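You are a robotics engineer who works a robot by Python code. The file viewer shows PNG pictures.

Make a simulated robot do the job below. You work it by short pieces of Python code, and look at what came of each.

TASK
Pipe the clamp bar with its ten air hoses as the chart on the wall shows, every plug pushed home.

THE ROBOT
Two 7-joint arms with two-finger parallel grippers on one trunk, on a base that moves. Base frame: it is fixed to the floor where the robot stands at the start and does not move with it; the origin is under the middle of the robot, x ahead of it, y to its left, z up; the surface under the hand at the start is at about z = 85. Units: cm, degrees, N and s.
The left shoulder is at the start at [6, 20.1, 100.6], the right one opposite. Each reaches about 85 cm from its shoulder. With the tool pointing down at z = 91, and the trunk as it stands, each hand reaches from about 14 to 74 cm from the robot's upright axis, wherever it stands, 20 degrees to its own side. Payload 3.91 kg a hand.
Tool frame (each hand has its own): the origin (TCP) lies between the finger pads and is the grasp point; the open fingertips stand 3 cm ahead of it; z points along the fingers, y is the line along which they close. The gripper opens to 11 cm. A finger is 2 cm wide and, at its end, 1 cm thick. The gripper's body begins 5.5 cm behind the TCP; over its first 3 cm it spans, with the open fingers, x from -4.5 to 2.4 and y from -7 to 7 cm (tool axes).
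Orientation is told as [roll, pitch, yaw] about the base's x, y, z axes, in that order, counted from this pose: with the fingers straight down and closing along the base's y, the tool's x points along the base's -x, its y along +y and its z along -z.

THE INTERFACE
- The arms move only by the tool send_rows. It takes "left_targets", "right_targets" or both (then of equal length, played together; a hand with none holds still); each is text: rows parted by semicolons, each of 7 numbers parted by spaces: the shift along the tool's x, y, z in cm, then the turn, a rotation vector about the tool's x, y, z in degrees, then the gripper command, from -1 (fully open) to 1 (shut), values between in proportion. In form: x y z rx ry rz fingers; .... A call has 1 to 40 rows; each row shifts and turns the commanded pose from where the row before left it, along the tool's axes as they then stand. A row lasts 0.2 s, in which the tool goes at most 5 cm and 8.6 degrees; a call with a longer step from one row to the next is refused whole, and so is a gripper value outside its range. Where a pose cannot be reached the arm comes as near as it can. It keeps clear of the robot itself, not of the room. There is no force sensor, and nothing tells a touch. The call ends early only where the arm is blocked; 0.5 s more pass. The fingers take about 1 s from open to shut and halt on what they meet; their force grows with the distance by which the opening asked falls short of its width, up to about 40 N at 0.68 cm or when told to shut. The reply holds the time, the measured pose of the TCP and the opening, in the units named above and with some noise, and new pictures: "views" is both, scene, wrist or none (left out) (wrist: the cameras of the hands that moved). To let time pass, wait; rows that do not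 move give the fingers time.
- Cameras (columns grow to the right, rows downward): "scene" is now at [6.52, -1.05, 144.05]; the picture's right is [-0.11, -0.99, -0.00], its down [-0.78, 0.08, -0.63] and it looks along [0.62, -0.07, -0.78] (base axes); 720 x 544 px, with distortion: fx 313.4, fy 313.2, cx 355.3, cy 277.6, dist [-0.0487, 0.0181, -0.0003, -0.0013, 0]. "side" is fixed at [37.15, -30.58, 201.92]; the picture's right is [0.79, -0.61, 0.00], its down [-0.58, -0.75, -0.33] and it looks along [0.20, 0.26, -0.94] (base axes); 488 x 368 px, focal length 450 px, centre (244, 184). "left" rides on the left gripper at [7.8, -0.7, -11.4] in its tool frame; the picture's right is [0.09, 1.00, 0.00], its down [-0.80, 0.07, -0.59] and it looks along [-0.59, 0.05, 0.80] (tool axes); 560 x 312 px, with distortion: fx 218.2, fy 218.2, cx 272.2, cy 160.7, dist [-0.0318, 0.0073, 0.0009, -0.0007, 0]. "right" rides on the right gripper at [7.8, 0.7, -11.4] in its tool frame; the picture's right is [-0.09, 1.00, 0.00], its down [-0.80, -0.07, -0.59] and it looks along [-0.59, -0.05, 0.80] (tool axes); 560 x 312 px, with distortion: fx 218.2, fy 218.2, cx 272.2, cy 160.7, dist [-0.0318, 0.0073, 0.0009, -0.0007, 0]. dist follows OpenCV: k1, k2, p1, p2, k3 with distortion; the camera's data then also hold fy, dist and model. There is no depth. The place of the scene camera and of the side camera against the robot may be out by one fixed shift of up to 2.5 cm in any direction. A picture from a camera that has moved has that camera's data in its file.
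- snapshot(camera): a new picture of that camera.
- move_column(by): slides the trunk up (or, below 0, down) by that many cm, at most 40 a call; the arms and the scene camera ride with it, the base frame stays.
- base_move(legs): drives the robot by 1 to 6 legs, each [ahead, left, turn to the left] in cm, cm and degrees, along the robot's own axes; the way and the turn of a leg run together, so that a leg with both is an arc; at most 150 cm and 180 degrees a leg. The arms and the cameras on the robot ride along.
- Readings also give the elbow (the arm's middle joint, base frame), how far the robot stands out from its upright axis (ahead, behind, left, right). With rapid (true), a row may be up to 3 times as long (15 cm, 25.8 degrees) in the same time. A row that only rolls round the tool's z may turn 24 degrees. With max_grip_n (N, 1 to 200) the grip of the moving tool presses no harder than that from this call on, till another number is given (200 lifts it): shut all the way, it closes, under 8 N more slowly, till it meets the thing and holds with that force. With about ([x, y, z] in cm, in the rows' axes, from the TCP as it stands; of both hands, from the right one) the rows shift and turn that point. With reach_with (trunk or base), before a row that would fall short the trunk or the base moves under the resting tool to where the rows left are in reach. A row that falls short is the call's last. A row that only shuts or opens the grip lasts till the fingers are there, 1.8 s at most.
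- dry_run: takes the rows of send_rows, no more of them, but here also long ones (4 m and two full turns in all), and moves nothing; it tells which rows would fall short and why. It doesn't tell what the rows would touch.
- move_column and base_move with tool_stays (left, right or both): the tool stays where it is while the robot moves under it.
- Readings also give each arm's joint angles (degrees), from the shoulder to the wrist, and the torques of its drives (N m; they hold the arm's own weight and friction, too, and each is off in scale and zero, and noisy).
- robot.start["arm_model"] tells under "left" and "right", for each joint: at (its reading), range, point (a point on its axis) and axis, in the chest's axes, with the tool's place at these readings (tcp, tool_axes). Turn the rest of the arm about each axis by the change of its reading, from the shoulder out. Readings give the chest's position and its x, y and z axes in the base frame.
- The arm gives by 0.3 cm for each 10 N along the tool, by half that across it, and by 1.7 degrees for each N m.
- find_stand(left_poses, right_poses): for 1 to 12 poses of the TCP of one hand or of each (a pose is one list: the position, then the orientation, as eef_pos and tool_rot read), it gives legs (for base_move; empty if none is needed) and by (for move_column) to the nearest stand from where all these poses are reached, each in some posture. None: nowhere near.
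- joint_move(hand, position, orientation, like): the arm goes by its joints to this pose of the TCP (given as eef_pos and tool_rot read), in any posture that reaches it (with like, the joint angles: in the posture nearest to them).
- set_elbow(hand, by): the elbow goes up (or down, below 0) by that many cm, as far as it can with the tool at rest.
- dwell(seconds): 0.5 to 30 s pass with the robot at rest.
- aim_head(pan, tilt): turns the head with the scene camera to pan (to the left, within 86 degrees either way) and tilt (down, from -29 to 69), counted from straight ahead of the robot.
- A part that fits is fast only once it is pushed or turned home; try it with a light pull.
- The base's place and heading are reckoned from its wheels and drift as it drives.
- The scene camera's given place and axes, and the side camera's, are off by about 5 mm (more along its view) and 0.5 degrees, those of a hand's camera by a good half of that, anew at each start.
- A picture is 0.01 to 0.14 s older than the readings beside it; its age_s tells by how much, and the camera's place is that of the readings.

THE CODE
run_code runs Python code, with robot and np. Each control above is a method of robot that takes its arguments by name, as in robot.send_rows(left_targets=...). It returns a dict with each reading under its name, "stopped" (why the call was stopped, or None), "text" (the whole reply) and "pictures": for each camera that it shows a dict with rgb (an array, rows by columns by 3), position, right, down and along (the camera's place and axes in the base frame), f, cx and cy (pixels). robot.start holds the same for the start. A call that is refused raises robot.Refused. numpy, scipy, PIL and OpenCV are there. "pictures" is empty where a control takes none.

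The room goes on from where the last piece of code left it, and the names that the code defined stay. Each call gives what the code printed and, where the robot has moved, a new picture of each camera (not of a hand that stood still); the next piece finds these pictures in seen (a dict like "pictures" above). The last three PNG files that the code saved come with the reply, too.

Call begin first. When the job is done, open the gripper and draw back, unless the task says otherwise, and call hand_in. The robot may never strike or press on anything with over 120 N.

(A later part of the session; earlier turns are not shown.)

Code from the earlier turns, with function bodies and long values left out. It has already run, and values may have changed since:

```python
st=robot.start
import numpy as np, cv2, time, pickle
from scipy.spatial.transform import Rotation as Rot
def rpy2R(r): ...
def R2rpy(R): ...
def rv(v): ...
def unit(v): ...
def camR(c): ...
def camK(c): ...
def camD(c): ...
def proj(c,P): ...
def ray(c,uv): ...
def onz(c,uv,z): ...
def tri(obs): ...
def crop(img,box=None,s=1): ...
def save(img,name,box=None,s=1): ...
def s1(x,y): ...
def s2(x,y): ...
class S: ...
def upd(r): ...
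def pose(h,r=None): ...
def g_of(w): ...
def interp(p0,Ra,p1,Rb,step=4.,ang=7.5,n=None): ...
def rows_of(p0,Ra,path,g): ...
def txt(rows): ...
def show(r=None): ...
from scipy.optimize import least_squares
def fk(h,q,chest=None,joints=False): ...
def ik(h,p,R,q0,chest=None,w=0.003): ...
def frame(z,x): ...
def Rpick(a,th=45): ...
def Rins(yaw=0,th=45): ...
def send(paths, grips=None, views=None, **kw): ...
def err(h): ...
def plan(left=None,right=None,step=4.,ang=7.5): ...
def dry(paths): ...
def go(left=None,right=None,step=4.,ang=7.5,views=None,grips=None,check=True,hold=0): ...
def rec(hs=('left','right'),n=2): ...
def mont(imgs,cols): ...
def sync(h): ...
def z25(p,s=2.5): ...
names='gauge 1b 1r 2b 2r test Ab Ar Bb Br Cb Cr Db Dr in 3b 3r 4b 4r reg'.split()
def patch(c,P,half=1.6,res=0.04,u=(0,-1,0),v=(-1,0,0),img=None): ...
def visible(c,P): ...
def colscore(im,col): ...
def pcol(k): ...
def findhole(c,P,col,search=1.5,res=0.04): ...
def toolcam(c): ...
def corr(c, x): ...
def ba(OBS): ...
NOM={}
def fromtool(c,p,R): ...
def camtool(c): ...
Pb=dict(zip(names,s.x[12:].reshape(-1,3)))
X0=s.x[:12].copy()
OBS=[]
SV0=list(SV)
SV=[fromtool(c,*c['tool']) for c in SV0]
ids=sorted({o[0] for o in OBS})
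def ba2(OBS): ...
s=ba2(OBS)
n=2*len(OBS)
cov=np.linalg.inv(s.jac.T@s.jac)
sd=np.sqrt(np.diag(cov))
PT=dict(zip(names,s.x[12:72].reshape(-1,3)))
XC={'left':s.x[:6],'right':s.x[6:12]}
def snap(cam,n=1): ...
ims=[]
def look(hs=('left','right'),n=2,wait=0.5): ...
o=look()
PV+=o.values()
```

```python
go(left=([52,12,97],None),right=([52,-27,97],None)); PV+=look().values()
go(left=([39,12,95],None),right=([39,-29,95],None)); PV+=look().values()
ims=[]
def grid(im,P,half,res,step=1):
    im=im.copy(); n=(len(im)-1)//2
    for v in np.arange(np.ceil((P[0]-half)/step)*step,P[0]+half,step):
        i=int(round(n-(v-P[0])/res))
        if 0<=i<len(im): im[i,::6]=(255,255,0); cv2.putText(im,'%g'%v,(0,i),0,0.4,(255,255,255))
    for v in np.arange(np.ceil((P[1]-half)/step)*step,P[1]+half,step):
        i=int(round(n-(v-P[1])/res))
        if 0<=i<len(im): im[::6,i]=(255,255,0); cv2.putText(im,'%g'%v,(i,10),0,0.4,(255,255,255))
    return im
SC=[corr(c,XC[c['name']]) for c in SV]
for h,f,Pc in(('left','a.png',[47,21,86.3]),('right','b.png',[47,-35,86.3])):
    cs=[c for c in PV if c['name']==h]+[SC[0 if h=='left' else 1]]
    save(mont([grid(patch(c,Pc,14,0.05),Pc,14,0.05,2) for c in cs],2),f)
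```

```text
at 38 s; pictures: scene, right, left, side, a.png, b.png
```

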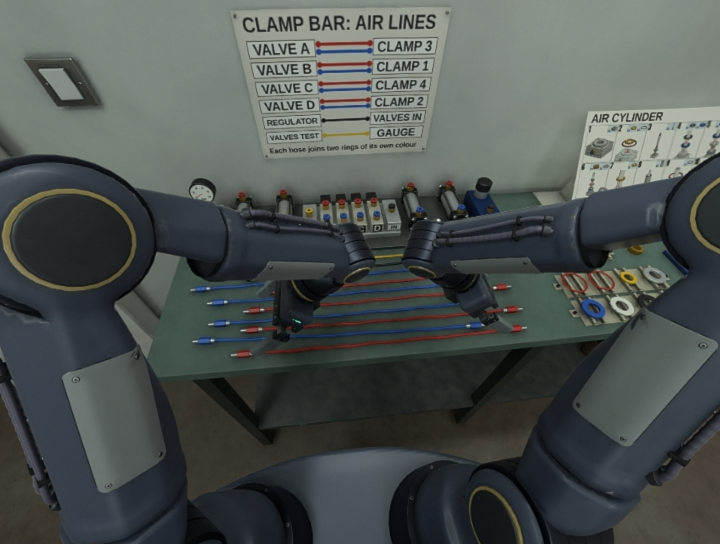

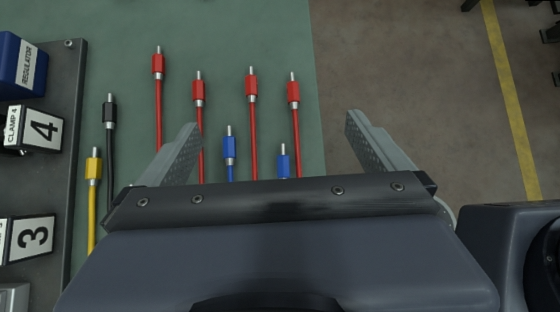

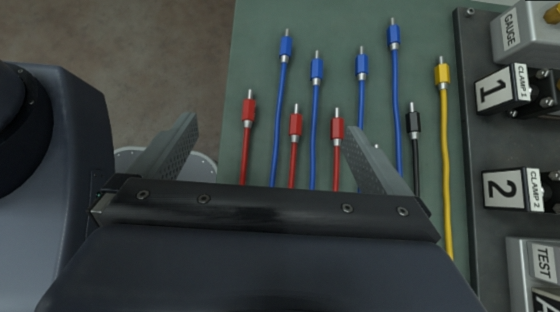

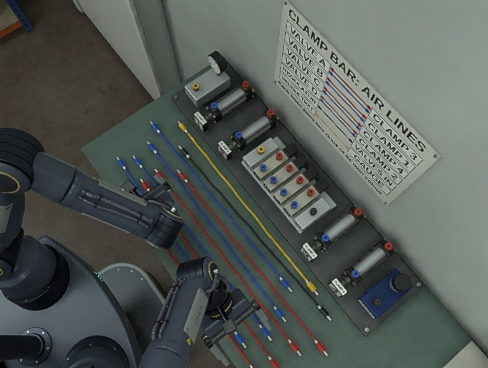

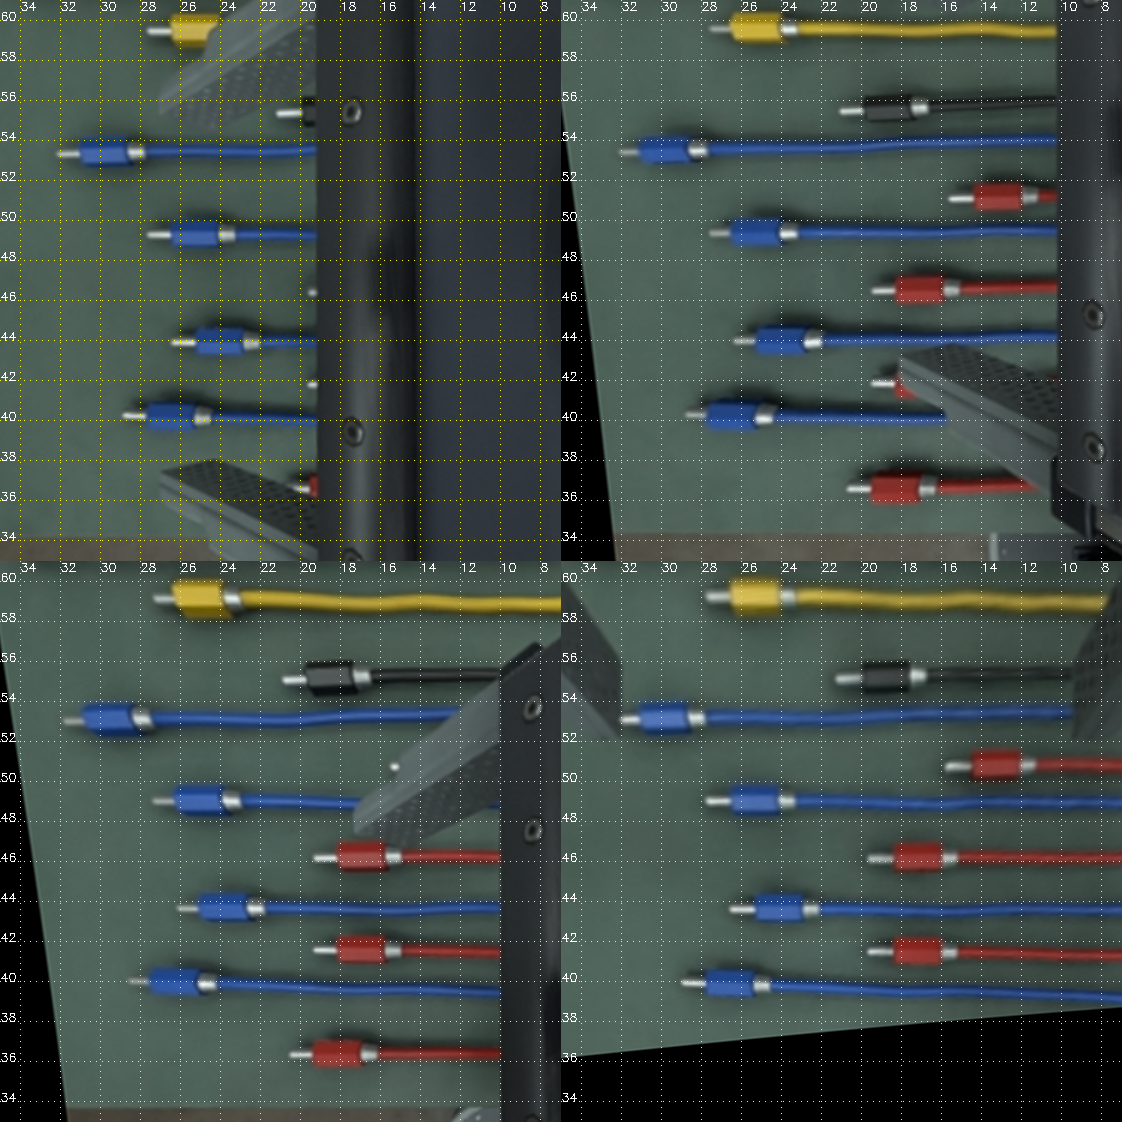

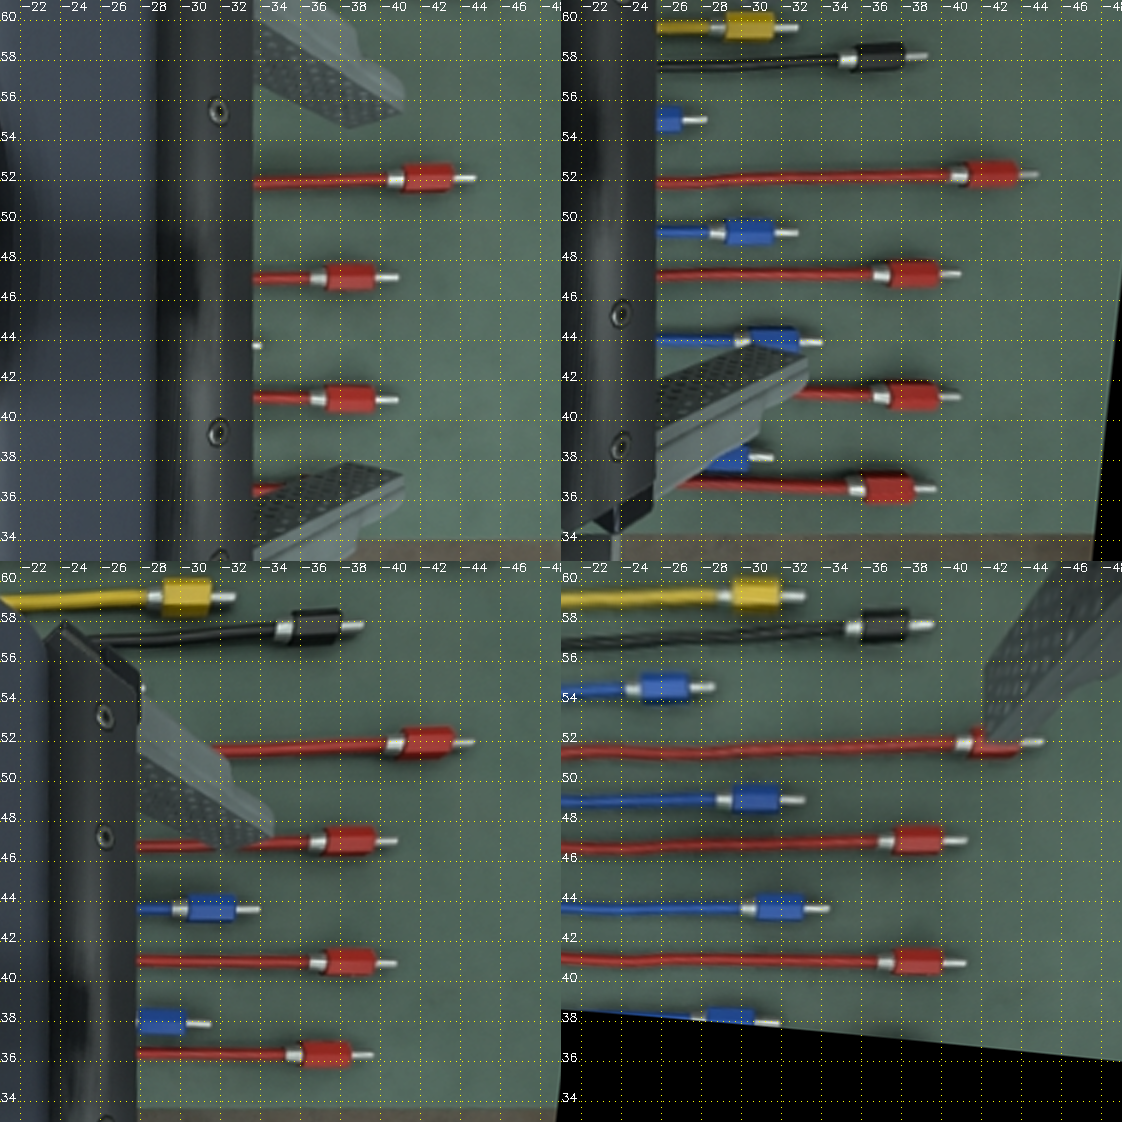

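```python
HO=[('r',(36.4,18.2),(36.4,-37.4)),('b',(40.0,26.5),(38.0,-29.2)),('r',(41.6,17.1),(41.0,-38.6)),('b',(43.7,24.1),(43.7,-31.8)),('r',(46.3,17.1),(47.1,-38.6)),
    ('b',(49.1,25.3),(49.2,-30.5)),('r',(50.9,13.2),(52.0,-42.5)),('b',(53.3,29.8),(54.8,-26.0)),('k',(55.3,18.7),(57.9,-37)),('y',(59.4,25.2),(59.4,-30.5))]
def bodycent(c,P,col,res=0.03):
    im=patch(c,P,2.4,res); s=colscore(im,col)
    if col=='r': s=s/(im.astype(np.float32).sum(2)+20)*200
    if col=='b': s=(im[...,2].astype(np.float32)-im[...,1])/(im.astype(np.float32).sum(2)+20)*200
    if col=='y': s=(im[...,0].astype(np.float32)-im[...,2])/(im.astype(np.float32).sum(2)+20)*200
    N=(len(s)-1)//2; lv=np.median(s[N-10:N+10,N-20:N+20]); bg=np.median(s[:,:][s<lv*0.4]) if (s<lv*.4).any() else 0
    m=(s>(lv+bg)/2).astype(np.uint8); m=cv2.morphologyEx(m,cv2.MORPH_OPEN,np.ones((29,29),np.uint8))
    n,lab,stt,cen=cv2.connectedComponentsWithStats(m)
    if lab[N,N]==0 or lv<20: return None
    j=lab[N,N]; w,hh=stt[j,2]*res,stt[j,3]*res
    if not(2.15<w<3.2): return None
    X=np.array(P)+np.array([-(cen[j][1]-N)*res,-(cen[j][0]-N)*res,0])
    return proj(c,X),w,hh
st0=[]
for h in('left','right'):
    c=dict(st['pictures'][h]); c['name']=h; st0.append(corr(fromtool(c,*pose(h,st)),XC[h]))
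allv=PV+SC[:2]+st0
for col,a,b in HO:
    if col=='k': continue
    for h,e in(('left',a),('right',b)):
        P=np.array([e[0],e[1],85.8]); ob=[];wh=[]
        for c in allv:
            if c['name']!=h or not visible(c,P): continue
            r_=bodycent(c,P,col)
            if r_: ob.append((c,r_[0])); wh.append(r_[1:])
        if len(ob)>1:
            X,e_=tri(ob); print(col,h,X,len(ob),np.abs(e_).max(),np.min(wh,0))
```

```text
r left [36.28 18.49 85.61] 3 0.6 [2.28 1.35]
r right [ 36.31 -37.69  85.74] 3 0.9 [2.31 1.32]
b left [40.01 26.79 85.67] 5 1.0 [2.34 1.41]
b right [ 37.93 -29.19  86.26] 2 1.0 [2.37 1.38]
r left [41.64 17.19 85.65] 3 0.6 [2.28 1.38]
r right [ 41.03 -38.86  85.83] 5 1.8 [2.37 1.38]
b left [43.84 24.25 85.72] 5 1.2 [2.37 1.47]
b right [ 43.88 -31.96  85.47] 4 1.7 [2.34 1.26]
r left [46.42 17.19 85.69] 4 0.7 [2.31 1.47]
r right [ 47.23 -38.88  85.79] 5 1.9 [2.37 1.41]
b left [49.34 25.5  85.72] 5 1.2 [2.37 1.44]
b right [ 49.39 -30.72  85.56] 3 0.8 [2.34 1.44]
r left [51.13 13.21 85.59] 3 0.6 [2.37 1.53]
r right [ 52.27 -42.7   85.88] 3 1.1 [2.43 1.38]
b left [53.52 30.16 85.67] 5 1.4 [2.4  1.47]
b right [ 55.12 -26.09  85.53] 2 0.1 [2.37 1.68]
y left [59.81 25.54 85.64] 5 1.0 [2.19 1.71]
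y right [ 59.98 -30.67  85.4 ] 4 1.8 [2.4  1.68]
at 38 s; pictures: none, as the robot has not moved
```

```python
lib = r'''
ZAX=85.67; TH=45
def tcp_for(Q,R,q): return np.array(Q)-R@q
def qtool(hgt=0.55,th=TH):
    t=np.radians(th); return np.array([-1,0,3.])+hgt*np.array([np.cos(t),0,-np.sin(t)])
def perr(h,tgt):
    p,R=pose(h); return tgt[0]-p,np.degrees(Rot.from_matrix(tgt[1]@R.T).as_rotvec())
def fine(T,tol=0.04,it=4,verbose=False,rot=True,gain=1.0):
    for k in range(it+1):
        E={h:perr(h,T[h]) for h in T}
        if verbose: print({h:np.r_[E[h][0],E[h][1]] for h in T})
        todo={h:(S.cmd[h][0]+gain*np.clip(E[h][0],-.5,.5),(rv(np.clip(E[h][1],-2,2)) if rot and np.abs(E[h][1]).max()>0.4 else np.eye(3))@S.cmd[h][1]) for h in T if np.abs(E[h][0]).max()>tol or (rot and np.abs(E[h][1]).max()>0.6)}
        if not todo or k==it: break
        go(**todo,check=False,hold=1)
    return {h:E[h][0] for h in T}
def grip(**w):
    P={h:[S.cmd[h]] for h in w}
    r=send(P,{h:(g_of(v) if v>0 else 1.) for h,v in w.items()})
    return r
'''
open('lib5.py','w').write(lib); exec(lib)
PL={'left':(np.array([36.28,18.49,ZAX]),unit([-0.01,1,0])),'right':(np.array([36.31,-37.69,ZAX]),unit([-0.02,-1,0]))}
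def picktarget(h,dz=0,back=0.4,hgt=0.55):
    c,a=PL[h]; R=Rpick(a,TH); return tcp_for(c-back*a+[0,0,dz],R,qtool(hgt)),R
T={h:picktarget(h,4) for h in PL}
go(**T,grips={'left':g_of(2.6),'right':g_of(2.6)})
fine(T,verbose=True)
o=look(); show()
save(mont([crop(o[h]['rgb'],(200,60,350,200),5) for h in o],2),'a.png')
```

```text
{'left': array([ 0.25, -0.05, -0.11,  0.3 , -0.14, -0.17]), 'right': array([ 0.29,  0.36,  0.04, -0.1 , -0.07, -0.18])}
{'left': array([-0.19, -0.  ,  0.03,  0.3 , -0.14, -0.07]), 'right': array([-0.06, -0.08,  0.19, -0.1 , -0.07, -0.18])}
{'left': array([-0.03,  0.09,  0.06,  0.3 , -0.14, -0.17]), 'right': array([ 0.02, -0.06, -0.12, -0.1 , -0.07, -0.18])}
{'left': array([ 0.12,  0.01,  0.1 ,  0.3 , -0.14, -0.17]), 'right': array([ 0.03, -0.1 , -0.17, -0.1 , -0.07, -0.18])}
{'left': array([-0.02, -0.06, -0.15,  0.3 , -0.14, -0.07]), 'right': array([-0.18,  0.01,  0.08, -0.1 , -0.14, -0.1 ])}
left [36.32, 16.73, 92.1] [-0.2, 44.7, -89.4] open 2.57 q [-29.8, 37.3, 2.4, 113.5, -51.4, 83.1, -23.7]
right [36.53, -35.92, 91.87] [0.1, 44.9, 89.1] open 2.54 q [4.3, 21.9, 7.0, 122.7, -74.3, 73.7, -36.7]
t 42.7 chest [0.26, -0.04, 100.55]
at 43 s; pictures: scene, right, left, side, a.png
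```

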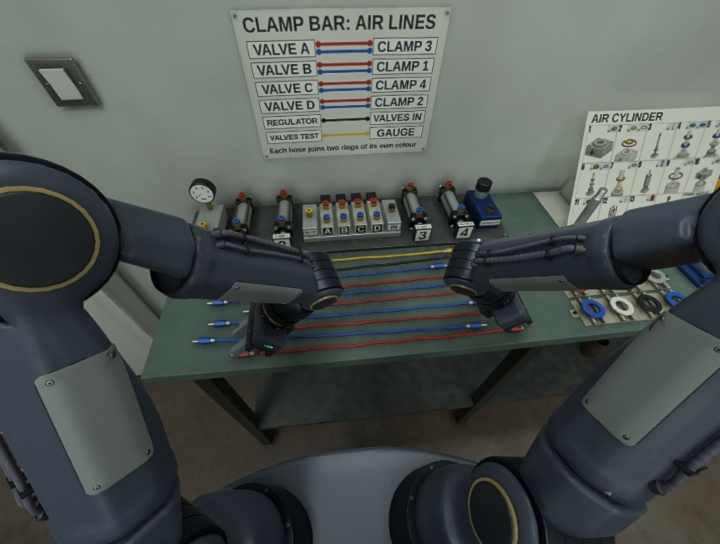

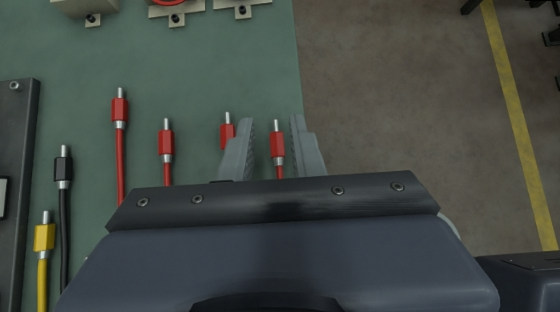

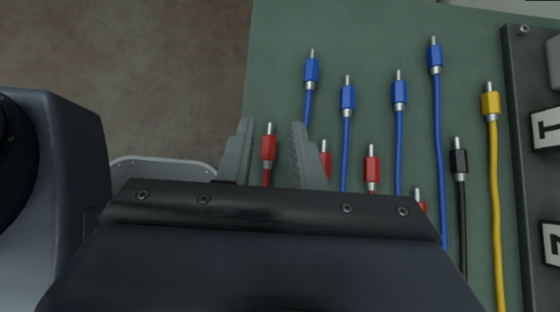

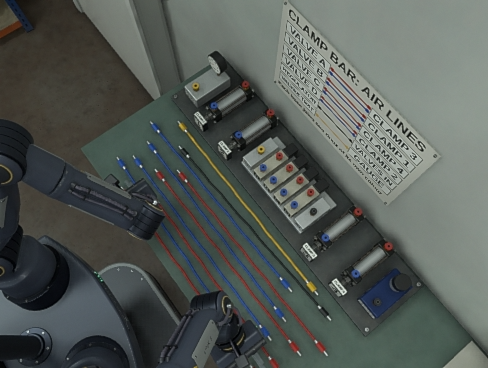

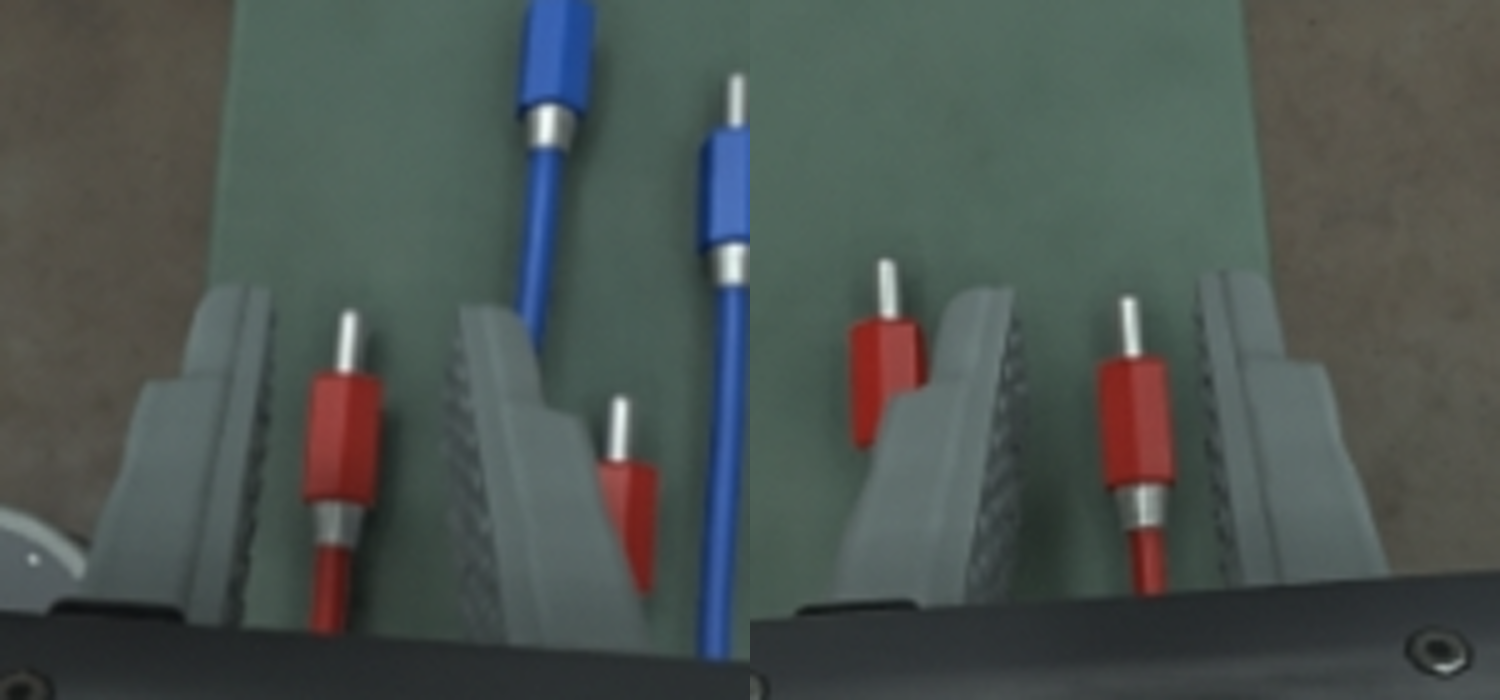

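```python
def stemc(c,P):
    im=patch(c,P,0.8,0.02).astype(np.float32); s=im.min(2); s=np.clip(s-130,0,None)
    g=np.arange(-40,41)*0.02; return np.array([-(s.sum(1)@g)/s.sum(),-(s.sum(0)@g)/s.sum()])
Pst=PL['left'][0]+[0,1.8,0]
for d in [(0,0,0),(0.01,0,0),(0.01,0,0),(0,0,0),(0.03,0,0),(0.05,0,0),(0.05,0,0),(0.05,0,0),(0.05,0,0),(0,0,0.05),(0,0,0.05),(0,0,0.05),(-0.1,0,0),(-0.1,0,0),(-0.1,0,0),(0,0,-.1),(0,0,-.1)]:
    go(left=(S.cmd['left'][0]+d,None),check=False)
    e1=err('left')[:3]; t=S.last['clock']
    c=look(('left',),2)['left']
    print(d,e1,err('left'),stemc(c,Pst),S.last['left_joint angles'],t)
```

```text
(0, 0, 0) [-0.12  0.02  0.08] [-0.12  0.02  0.08 -0.3   0.14  0.17] [-0.07 -0.02] [-29.8, 37.3, 2.4, 113.5, -51.4, 83.1, -23.7] 43.0
(0.01, 0, 0) [-0.13  0.02  0.08] [-0.13  0.02  0.08 -0.3   0.14  0.17] [-0.07 -0.02] [-29.8, 37.3, 2.4, 113.5, -51.4, 83.1, -23.7] 43.8
(0.01, 0, 0) [-0.14  0.02  0.08] [-0.14  0.02  0.08 -0.3   0.14  0.17] [-0.07 -0.02] [-29.8, 37.3, 2.4, 113.5, -51.4, 83.1, -23.7] 44.6
(0, 0, 0) [-0.14  0.02  0.08] [-0.14  0.02  0.08 -0.3   0.14  0.17] [-0.07 -0.02] [-29.8, 37.3, 2.4, 113.5, -51.4, 83.1, -23.7] 45.4
(0.03, 0, 0) [-0.18 -0.01  0.13] [-0.18 -0.02  0.13 -0.3   0.14  0.17] [-0.08 -0.02] [-29.8, 37.3, 2.4, 113.4, -51.3, 83.2, -23.7] 46.5
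(0.05, 0, 0) [-0.08 -0.08  0.05] [-0.07 -0.08  0.05 -0.3   0.14  0.17] [-0.01 -0.04] [-29.8, 37.5, 2.4, 113.2, -51.4, 83.2, -23.7] 47.4
(0.05, 0, 0) [ 0.08  0.   -0.04] [ 0.08  0.   -0.04 -0.3   0.14  0.17] [ 0.08 -0.03] [-29.7, 37.6, 2.3, 113.1, -51.5, 83.1, -23.8] 48.4
(0.05, 0, 0) [ 0.03  0.   -0.04] [ 0.03  0.01 -0.03 -0.3   0.14  0.17] [ 0.08 -0.02] [-29.7, 37.6, 2.3, 113.1, -51.5, 83.1, -23.8] 49.2
(0.05, 0, 0) [-0.1  -0.13  0.03] [-0.04  0.1  -0.07 -0.3   0.14  0.17] [-0.04  0.04] [-29.6, 37.6, 2.3, 112.9, -51.5, 83.1, -24.0] 50.4
(0, 0, 0.05) [-0.05  0.07 -0.07] [-0.05  0.06 -0.07 -0.3   0.14  0.17] [-0.04  0.05] [-29.7, 37.6, 2.3, 112.9, -51.5, 83.2, -24.0] 51.4
(0, 0, 0.05) [-0.12  0.12 -0.05] [-0.13  0.13 -0.05 -0.3   0.14  0.17] [-0.13  0.06] [-29.6, 37.5, 2.3, 112.9, -51.5, 83.2, -24.1] 52.3
(0, 0, 0.05) [-0.14  0.1  -0.06] [-0.13  0.09 -0.05 -0.3   0.14  0.17] [-0.12  0.06] [-29.7, 37.4, 2.3, 112.9, -51.4, 83.3, -24.1] 53.2
(-0.1, 0, 0) [-0.04  0.05 -0.  ] [-0.03  0.04 -0.   -0.3   0.14  0.17] [-0.01  0.05] [-29.8, 37.3, 2.4, 113.0, -51.3, 83.4, -24.0] 54.2
(-0.1, 0, 0) [-0.12  0.09 -0.08] [-0.03  0.09 -0.03 -0.3   0.14  0.17] [-0.    0.04] [-29.8, 37.2, 2.4, 113.2, -51.3, 83.3, -23.9] 55.4
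(-0.1, 0, 0) [ 0.08  0.09 -0.03] [ 0.07  0.09 -0.04 -0.3   0.14  0.17] [-0.    0.04] [-29.8, 37.2, 2.4, 113.2, -51.3, 83.3, -23.9] 56.1
(0, 0, -0.1) [ 0.02 -0.07  0.02] [ 0.01 -0.08  0.02 -0.3   0.14  0.17] [-0.05 -0.1 ] [-29.9, 37.3, 2.4, 113.2, -51.3, 83.3, -23.8] 57.1
(0, 0, -0.1) [ 0.03  0.1  -0.  ] [ 0.02  0.11 -0.   -0.3   0.14  0.17] [-0.04  0.04] [-29.8, 37.4, 2.4, 113.3, -51.4, 83.0, -23.7] 58.1
at 59 s; pictures: scene, side
```

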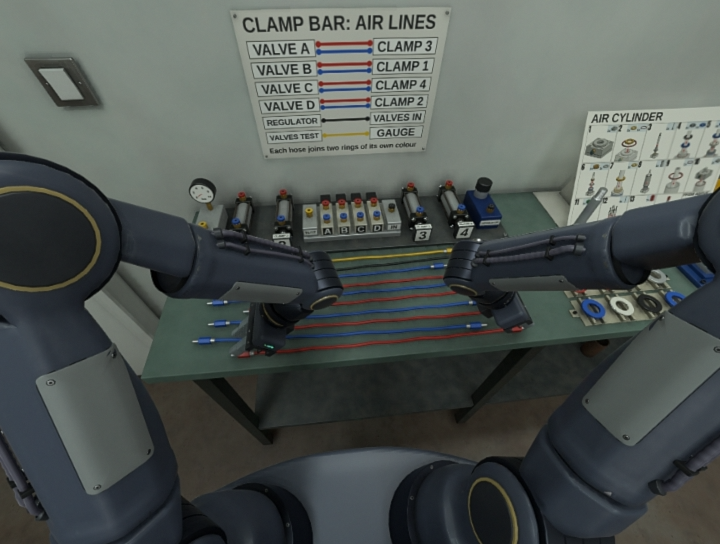

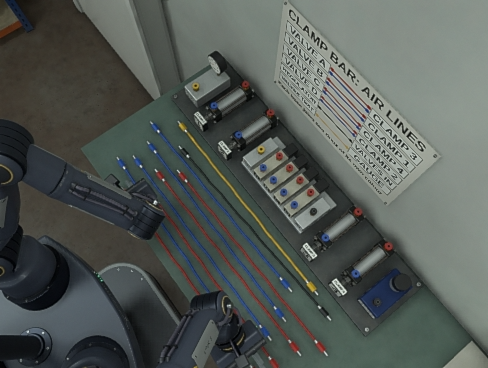

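```python
lib = r'''
def findplug(c,P,a,z=None,res=0.025,dbg=None):
    P=np.array([P[0],P[1],ZAX if z is None else z]); a=unit([a[0],a[1],0]); b=np.cross([0,0,1],a)
    for it in range(2):
        im=patch(c,P,3.2,res,a,b); s=im.astype(np.float32).min(2); N=(len(s)-1)//2; g=np.arange(-N,N+1)*res
        U,V=np.meshgrid(g,g); pts=[]
        for u0,du in((1.8,1.1),(-1.6,0.9)):
            m=(np.abs(U-u0)<du)&(np.abs(V)<(0.7 if it==0 else 0.55))
            hi=np.percentile(s[m],97); w=np.clip((s-(0.35*hi+0.65*75))/20,0,1)*m
            pts.append(np.array([(w*U).sum(),(w*V).sum()])/w.sum())
        ce=(pts[0]*1.6+pts[1]*1.8)/3.4; d=pts[0]-pts[1]
        P=P+ce[0]*a+ce[1]*b; a=unit(d[0]*a+d[1]*b); b=np.cross([0,0,1],a)
    if dbg is not None:
        im=patch(c,P,3.2,res,a,b).copy(); im[N,::3]=255; im[::3,N]=255; im[::3,N+48]=255; im[::3,N-48]=255; dbg.append(im)
    return P,a,np.linalg.norm(d)
def descend(T,steps,final_it=True):
    # go down to targets T in steps, learning the offset between command and reading
    E={h:[err(h)] for h in T}
    for dz in steps:
        tg={}
        for h in T:
            e=np.mean(E[h][-4:],0); tg[h]=(T[h][0]+[0,0,dz]-e[:3],rv(-e[3:])@T[h][1])
        go(**tg,step=1.0,check=False,hold=1)
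        for h in T: E[h].append(err(h))
    return E
'''
open('lib6.py','w').write(lib); exec(lib)
o=look(); dbg=[]
for h in o:
    P,a,L=findplug(o[h],*PL[h],dbg=dbg); print(h,P,a,L)
    PL[h]=((P+PL[h][0])/2,a)
T={h:picktarget(h) for h in PL}
E=descend(T,[3,2,1.2,0.6])
for h in E: print(np.array(E[h]))
o=look()
for h in o: print(h,findplug(o[h],*PL[h],dbg=dbg))
save(np.hstack(dbg),'b.png')
save(mont([crop(o[h]['rgb'],(200,60,350,200),5) for h in o],2),'a.png')
```

```text
left [36.22 18.5  85.67] [0.01 1.   0.  ] 3.4923593650882037
right [ 36.28 -37.56  85.67] [ 0.01 -1.    0.  ] 3.490018422088287
[[ 0.02  0.11 -0.   -0.3   0.14  0.17]
 [-0.17 -0.09  0.16 -0.2  -0.21  0.16]
 [ 0.08  0.03 -0.03 -0.15 -0.39  0.26]
 [ 0.05 -0.05 -0.03 -0.02 -0.02  0.19]
 [-0.05 -0.01 -0.07  0.03  0.02  0.18]]
[[-0.08 -0.18 -0.01  0.1   0.14  0.1 ]
 [-0.18 -0.03  0.08  0.1  -0.21  0.08]
 [-0.17 -0.05  0.02 -0.1   0.1   0.07]
 [-0.16 -0.04  0.12 -0.17  0.15  0.06]
 [-0.16  0.01  0.02 -0.22  0.18  0.06]]
left (array([36.29, 18.37, 85.67]), array([-0.,  1.,  0.]), np.float64(3.4729629494600838))
right (array([ 36.3 , -37.48,  85.67]), array([-0.01, -1.  ,  0.  ]), np.float64(3.529264377916004))
at 63 s; pictures: scene, right, left, side, b.png, a.png
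```

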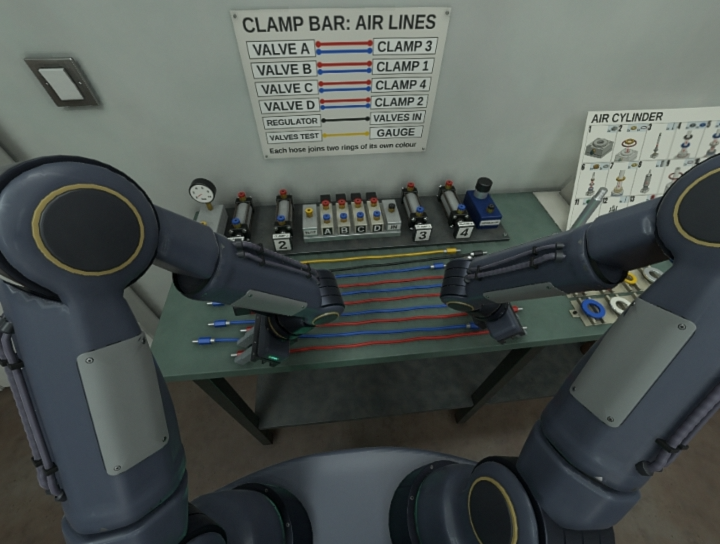

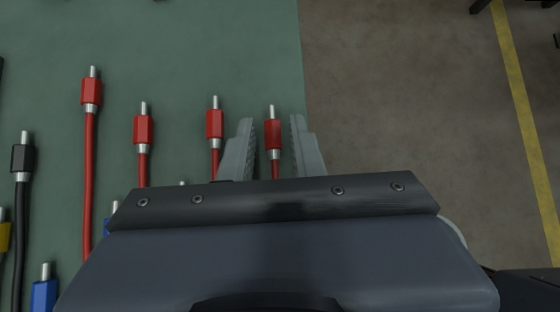

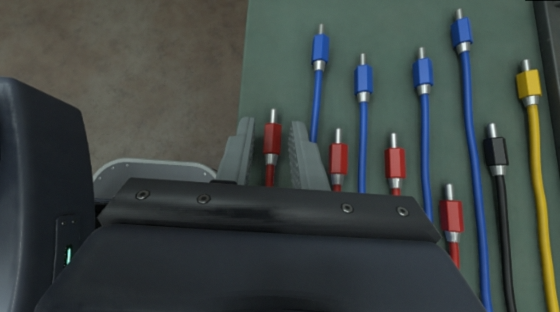

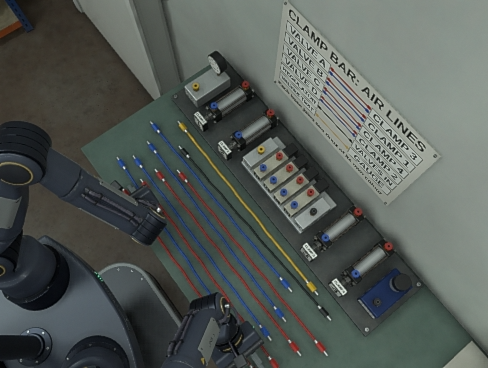

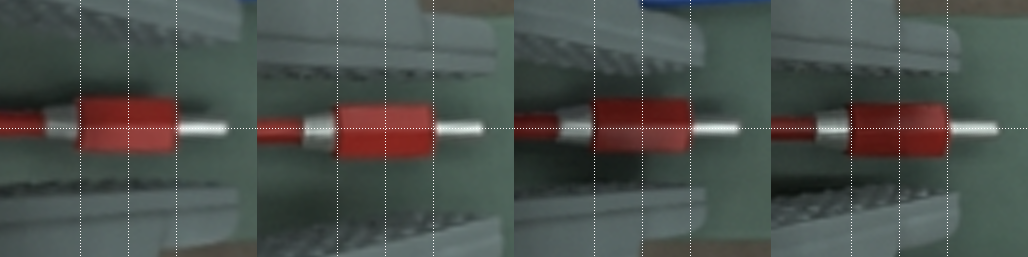

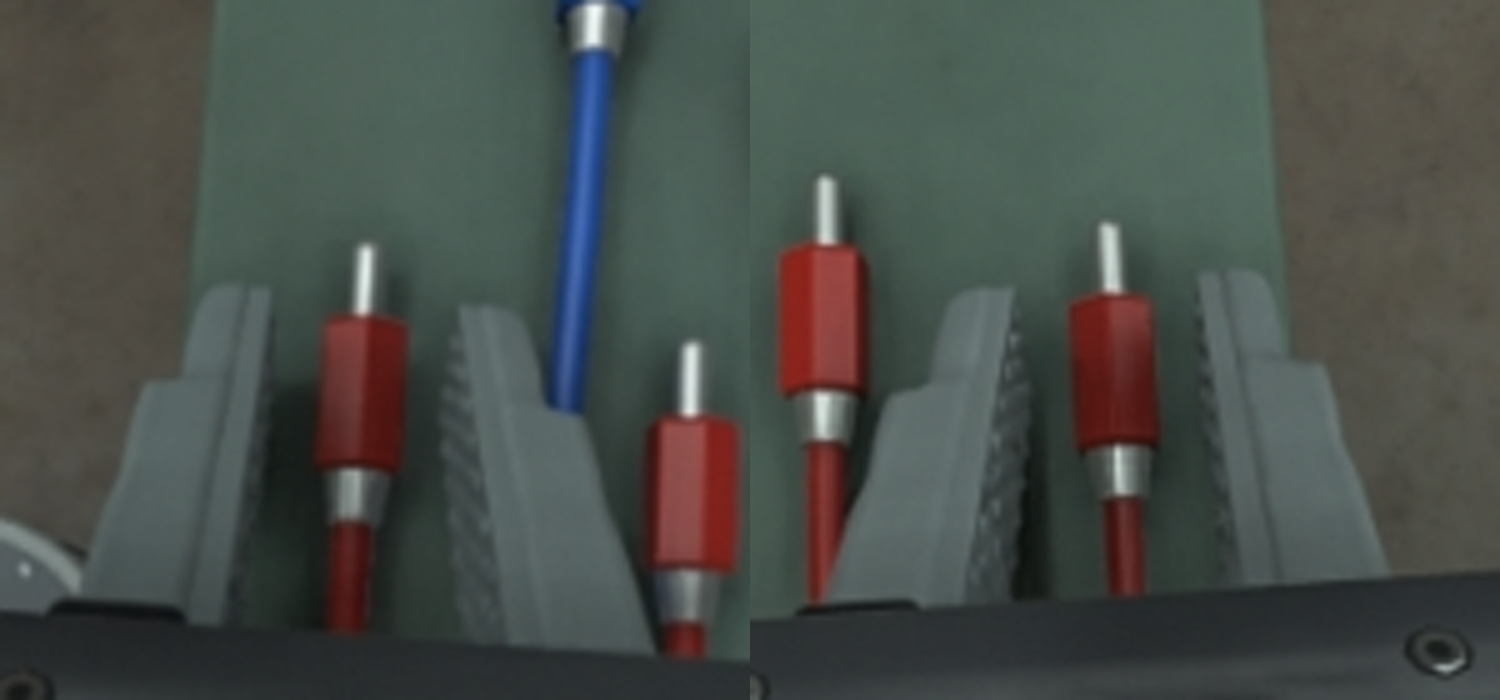

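```python
def jac(h,q):
    P,T,pts=fk(h,q,joints=True); J=np.zeros((6,7))
    for i in range(7):
        d=np.zeros(7); d[i]=0.01; P2,T2=fk(h,np.array(q)+d)
        J[:3,i]=(P2-P)/100/np.radians(.01); J[3:,i]=Rot.from_matrix(T2@T.T).as_rotvec()/np.radians(.01)
    return J
def force(h,tau0,tau=None):
    J=jac(h,S.last[h+'_joint angles']); d=np.array(tau if tau is not None else S.last[h+'_joint torques'])-tau0
    return -np.linalg.lstsq(J[:3].T,d,rcond=None)[0]
eb={h:np.mean(E[h][-4:],0) for h in E}
tau0={h:np.array(S.last[h+'_joint torques']) for h in T}
for dz in [0.4,0.2,0.05,-0.1,-0.25]:
    go(**{h:(T[h][0]+[0,0,dz]-eb[h][:3],None) for h in T},check=False,hold=2)
    print(dz,[(err(h)[:3]-eb[h][:3],force(h,tau0[h])) for h in T])
    if max(force(h,tau0[h])[2] for h in T)>8: break
```

```text
0.4 [(array([-0.04,  0.02,  0.13]), array([ 0.38,  0.02, -0.79])), (array([ 0.02, -0.06, -0.01]), array([0.6 , 0.27, 0.06]))]
0.2 [(array([0.02, 0.02, 0.08]), array([ 0.87,  0.29, -1.5 ])), (array([-0.01, -0.02,  0.01]), array([ 0.54, -0.91,  0.14]))]
0.05 [(array([ 0.03, -0.  ,  0.06]), array([ 0.65,  0.07, -1.46])), (array([ 0.09, -0.08, -0.13]), array([0.61, 0.38, 0.13]))]
-0.1 [(array([ 0.02,  0.06, -0.01]), array([ 0.77,  0.07, -0.63])), (array([ 0.09, -0.13, -0.02]), array([ 0.26, -0.57,  0.78]))]
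-0.25 [(array([-0.  ,  0.03,  0.1 ]), array([-0.01,  1.25,  4.09])), (array([ 0.08, -0.09,  0.09]), array([-0.07, -1.88,  5.62]))]
at 67 s; pictures: scene, right, left, side
```

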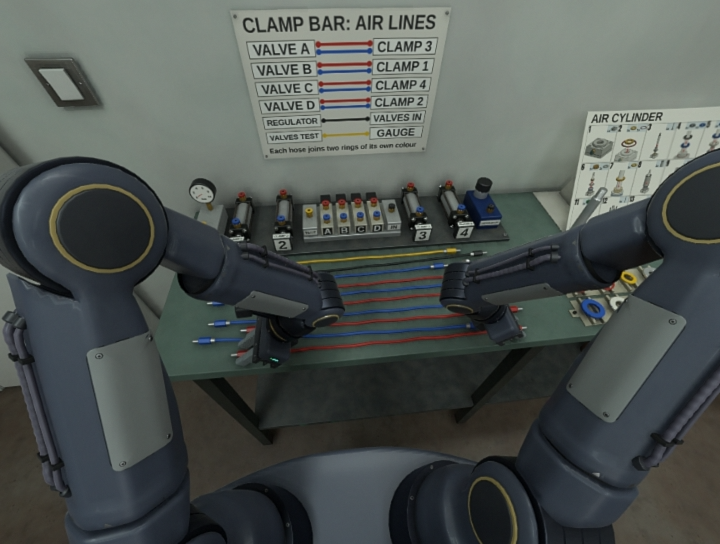

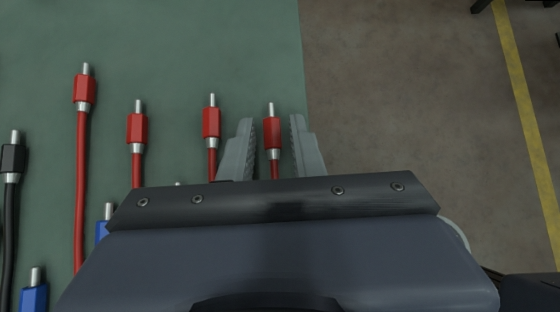

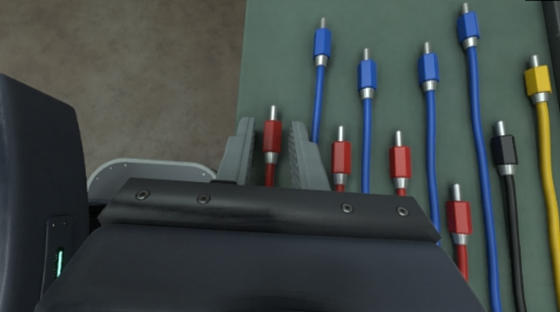

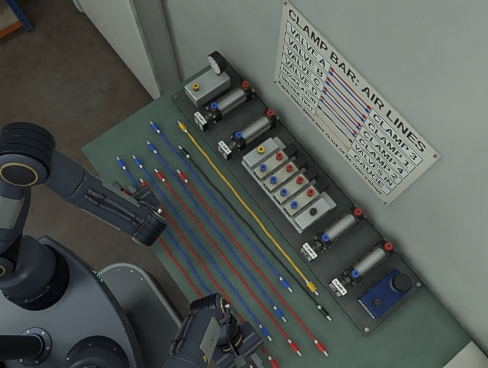

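```python
go(**{h:(T[h][0]+[0,0,0.0]-eb[h][:3],None) for h in T},check=False,hold=1)
o0=look()
grip(left=0,right=0); show()
o1=look()
go(left=(S.cmd['left'][0]+[0,-1,3],None),right=(S.cmd['right'][0]+[0,1,3],None),step=1)
o2=look(); show()
save(mont([crop(o[h]['rgb'],(230,80,320,190),6) for h in o0 for o in(o0,o1,o2)],3),'a.png')
```

```text
left [36.12, 16.81, 88.09] [-0.4, 45.4, -90.7] open 1.37 q [-28.1, 43.3, 2.6, 114.9, -54.8, 78.7, -18.6]
right [36.42, -35.91, 87.84] [0.1, 45.2, 90.4] open 1.33 q [5.2, 28.0, 5.1, 124.7, -80.0, 70.0, -29.5]
t 68.9 chest [0.27, -0.05, 100.55]
left [36.21, 15.71, 90.81] [-0.4, 45.4, -90.7] open 1.37 q [-29.8, 40.0, 3.9, 113.3, -52.1, 83.1, -21.5]
right [36.38, -34.77, 90.92] [0.2, 45.2, 90.5] open 1.33 q [2.9, 23.6, 6.9, 124.3, -75.3, 73.2, -33.9]
t 71.1 chest [0.26, -0.05, 100.55]
at 71 s; pictures: scene, right, left, side, a.png
```

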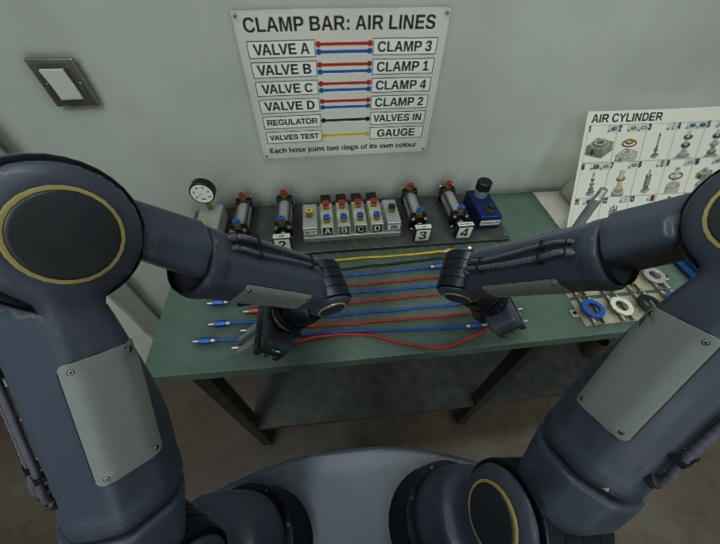

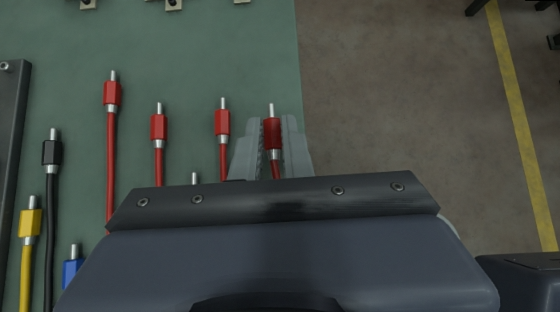

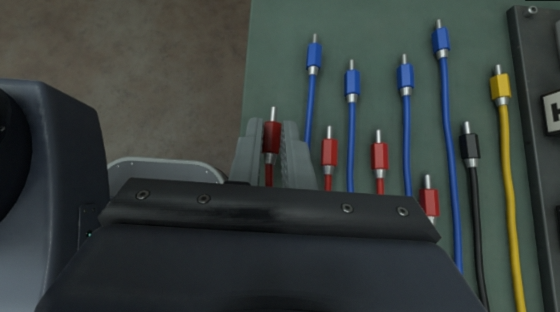

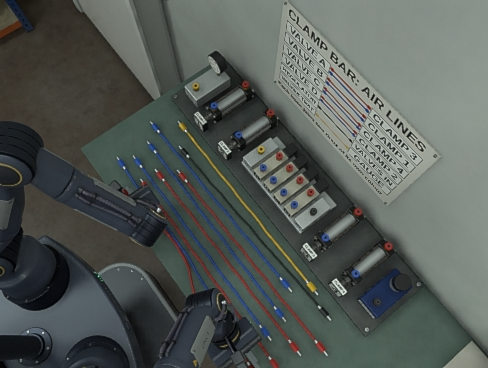

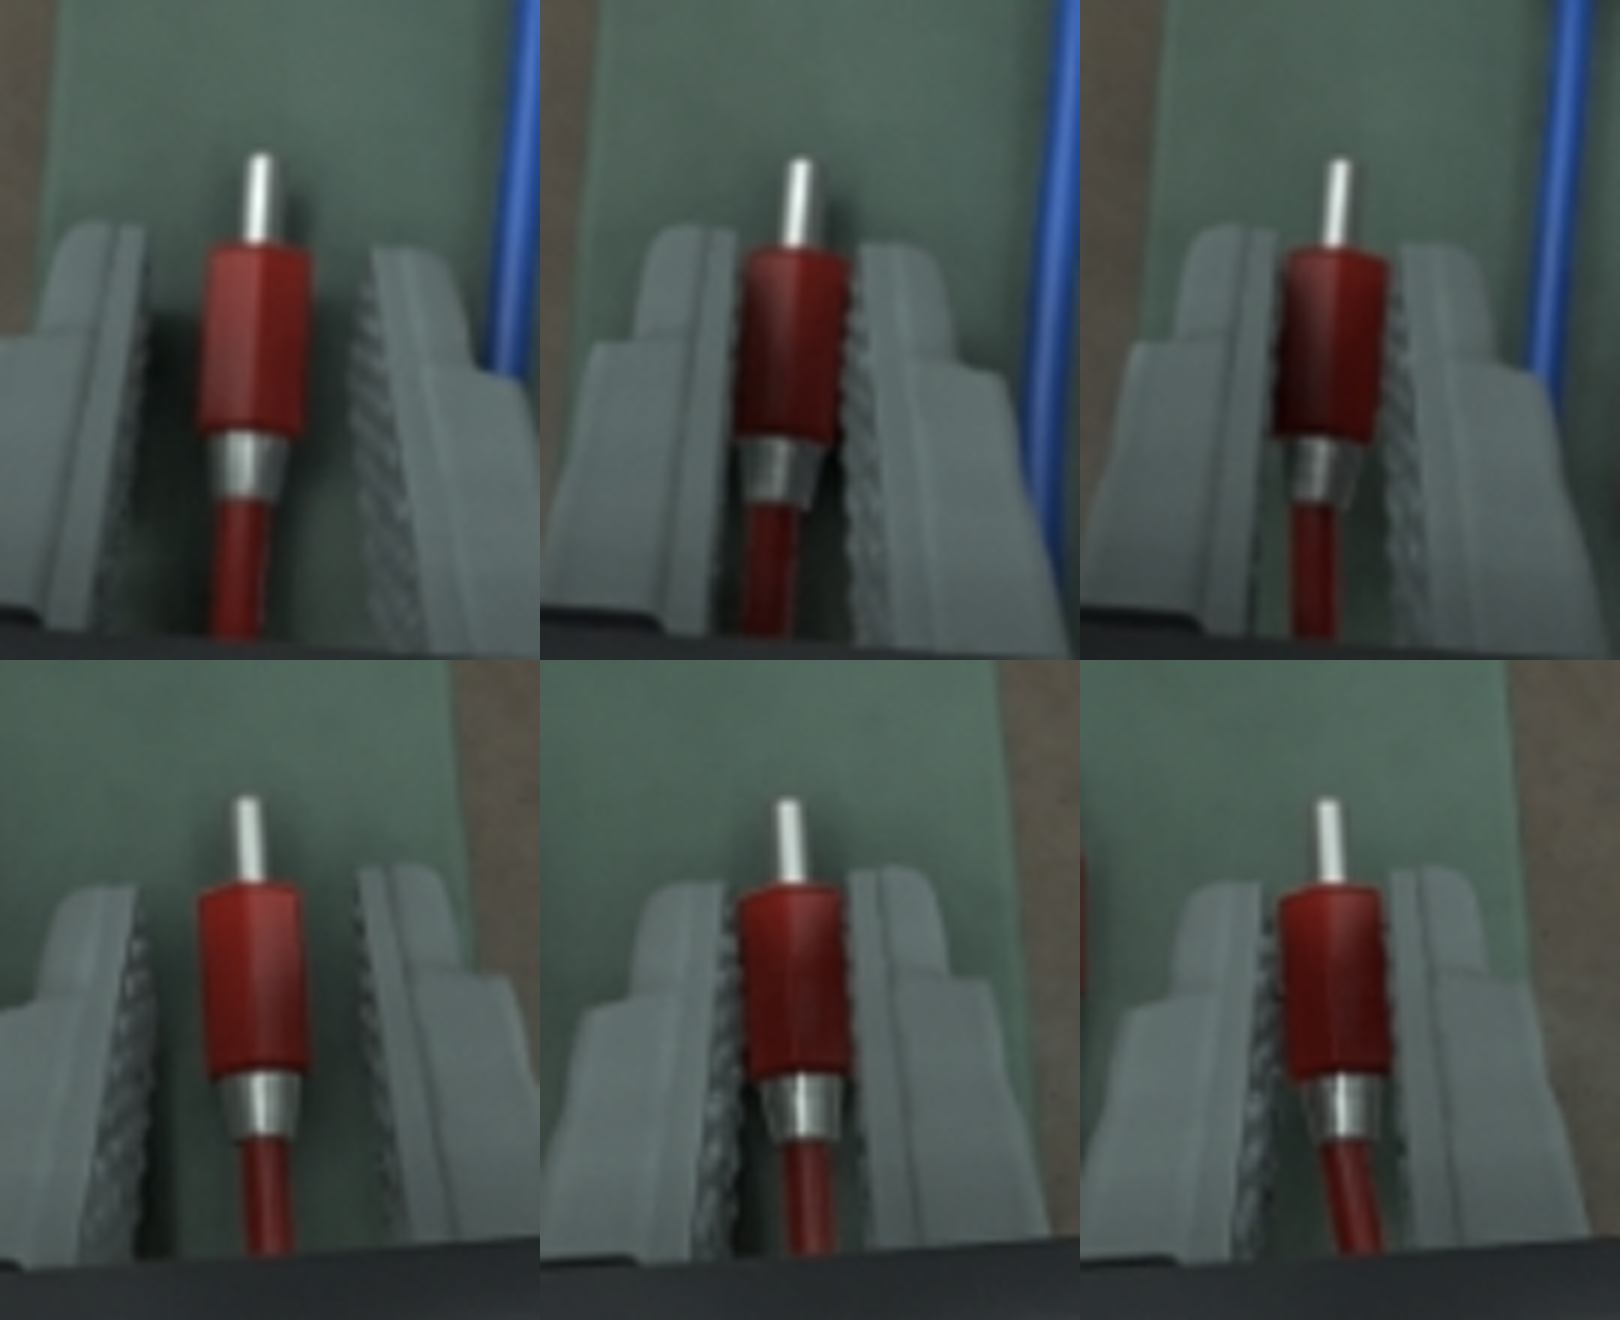

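```python
SG={'left':1,'right':-1}
def Rmid(h,s):
    # s=0 pick attitude, s=1 insert attitude
    g=SG[h]
    return rv([-90*s*g,0,0])@rv([0,-90*s,0])@Rpick([0,g,0],TH)
print(R2rpy(Rmid('left',1)),R2rpy(Rmid('right',1)),Rmid('left',1)[:,2],Rmid('right',1)[:,2])
go(left=([42,15,103],Rmid('left',0)),right=([42,-34,103],Rmid('right',0)),step=2.5)
go(left=([46,13,106],Rmid('left',.25)),right=([46,-32,106],Rmid('right',.25)),step=2.5,ang=6)
go(left=([50,10,108],Rmid('left',.5)),right=([50,-30,108],Rmid('right',.5)),step=2.5,ang=6)
show()
```

```text
[  0. -45.  -0.] [ -0. -45.   0.] [ 0.71  0.   -0.71] [ 0.71 -0.   -0.71]
left [50.01, 10.05, 108.07] [30.5, -8.9, -59.4] open 1.37 q [-27.5, 19.1, 5.5, 95.4, -48.2, 61.5, -7.5]
right [49.81, -29.95, 108.16] [-30.3, -8.5, 60.0] open 1.33 q [6.2, 5.6, 10.6, 98.6, -38.2, 50.5, -40.9]
t 76.3 chest [0.23, -0.03, 100.55]
at 77 s; pictures: scene, right, left, side
```

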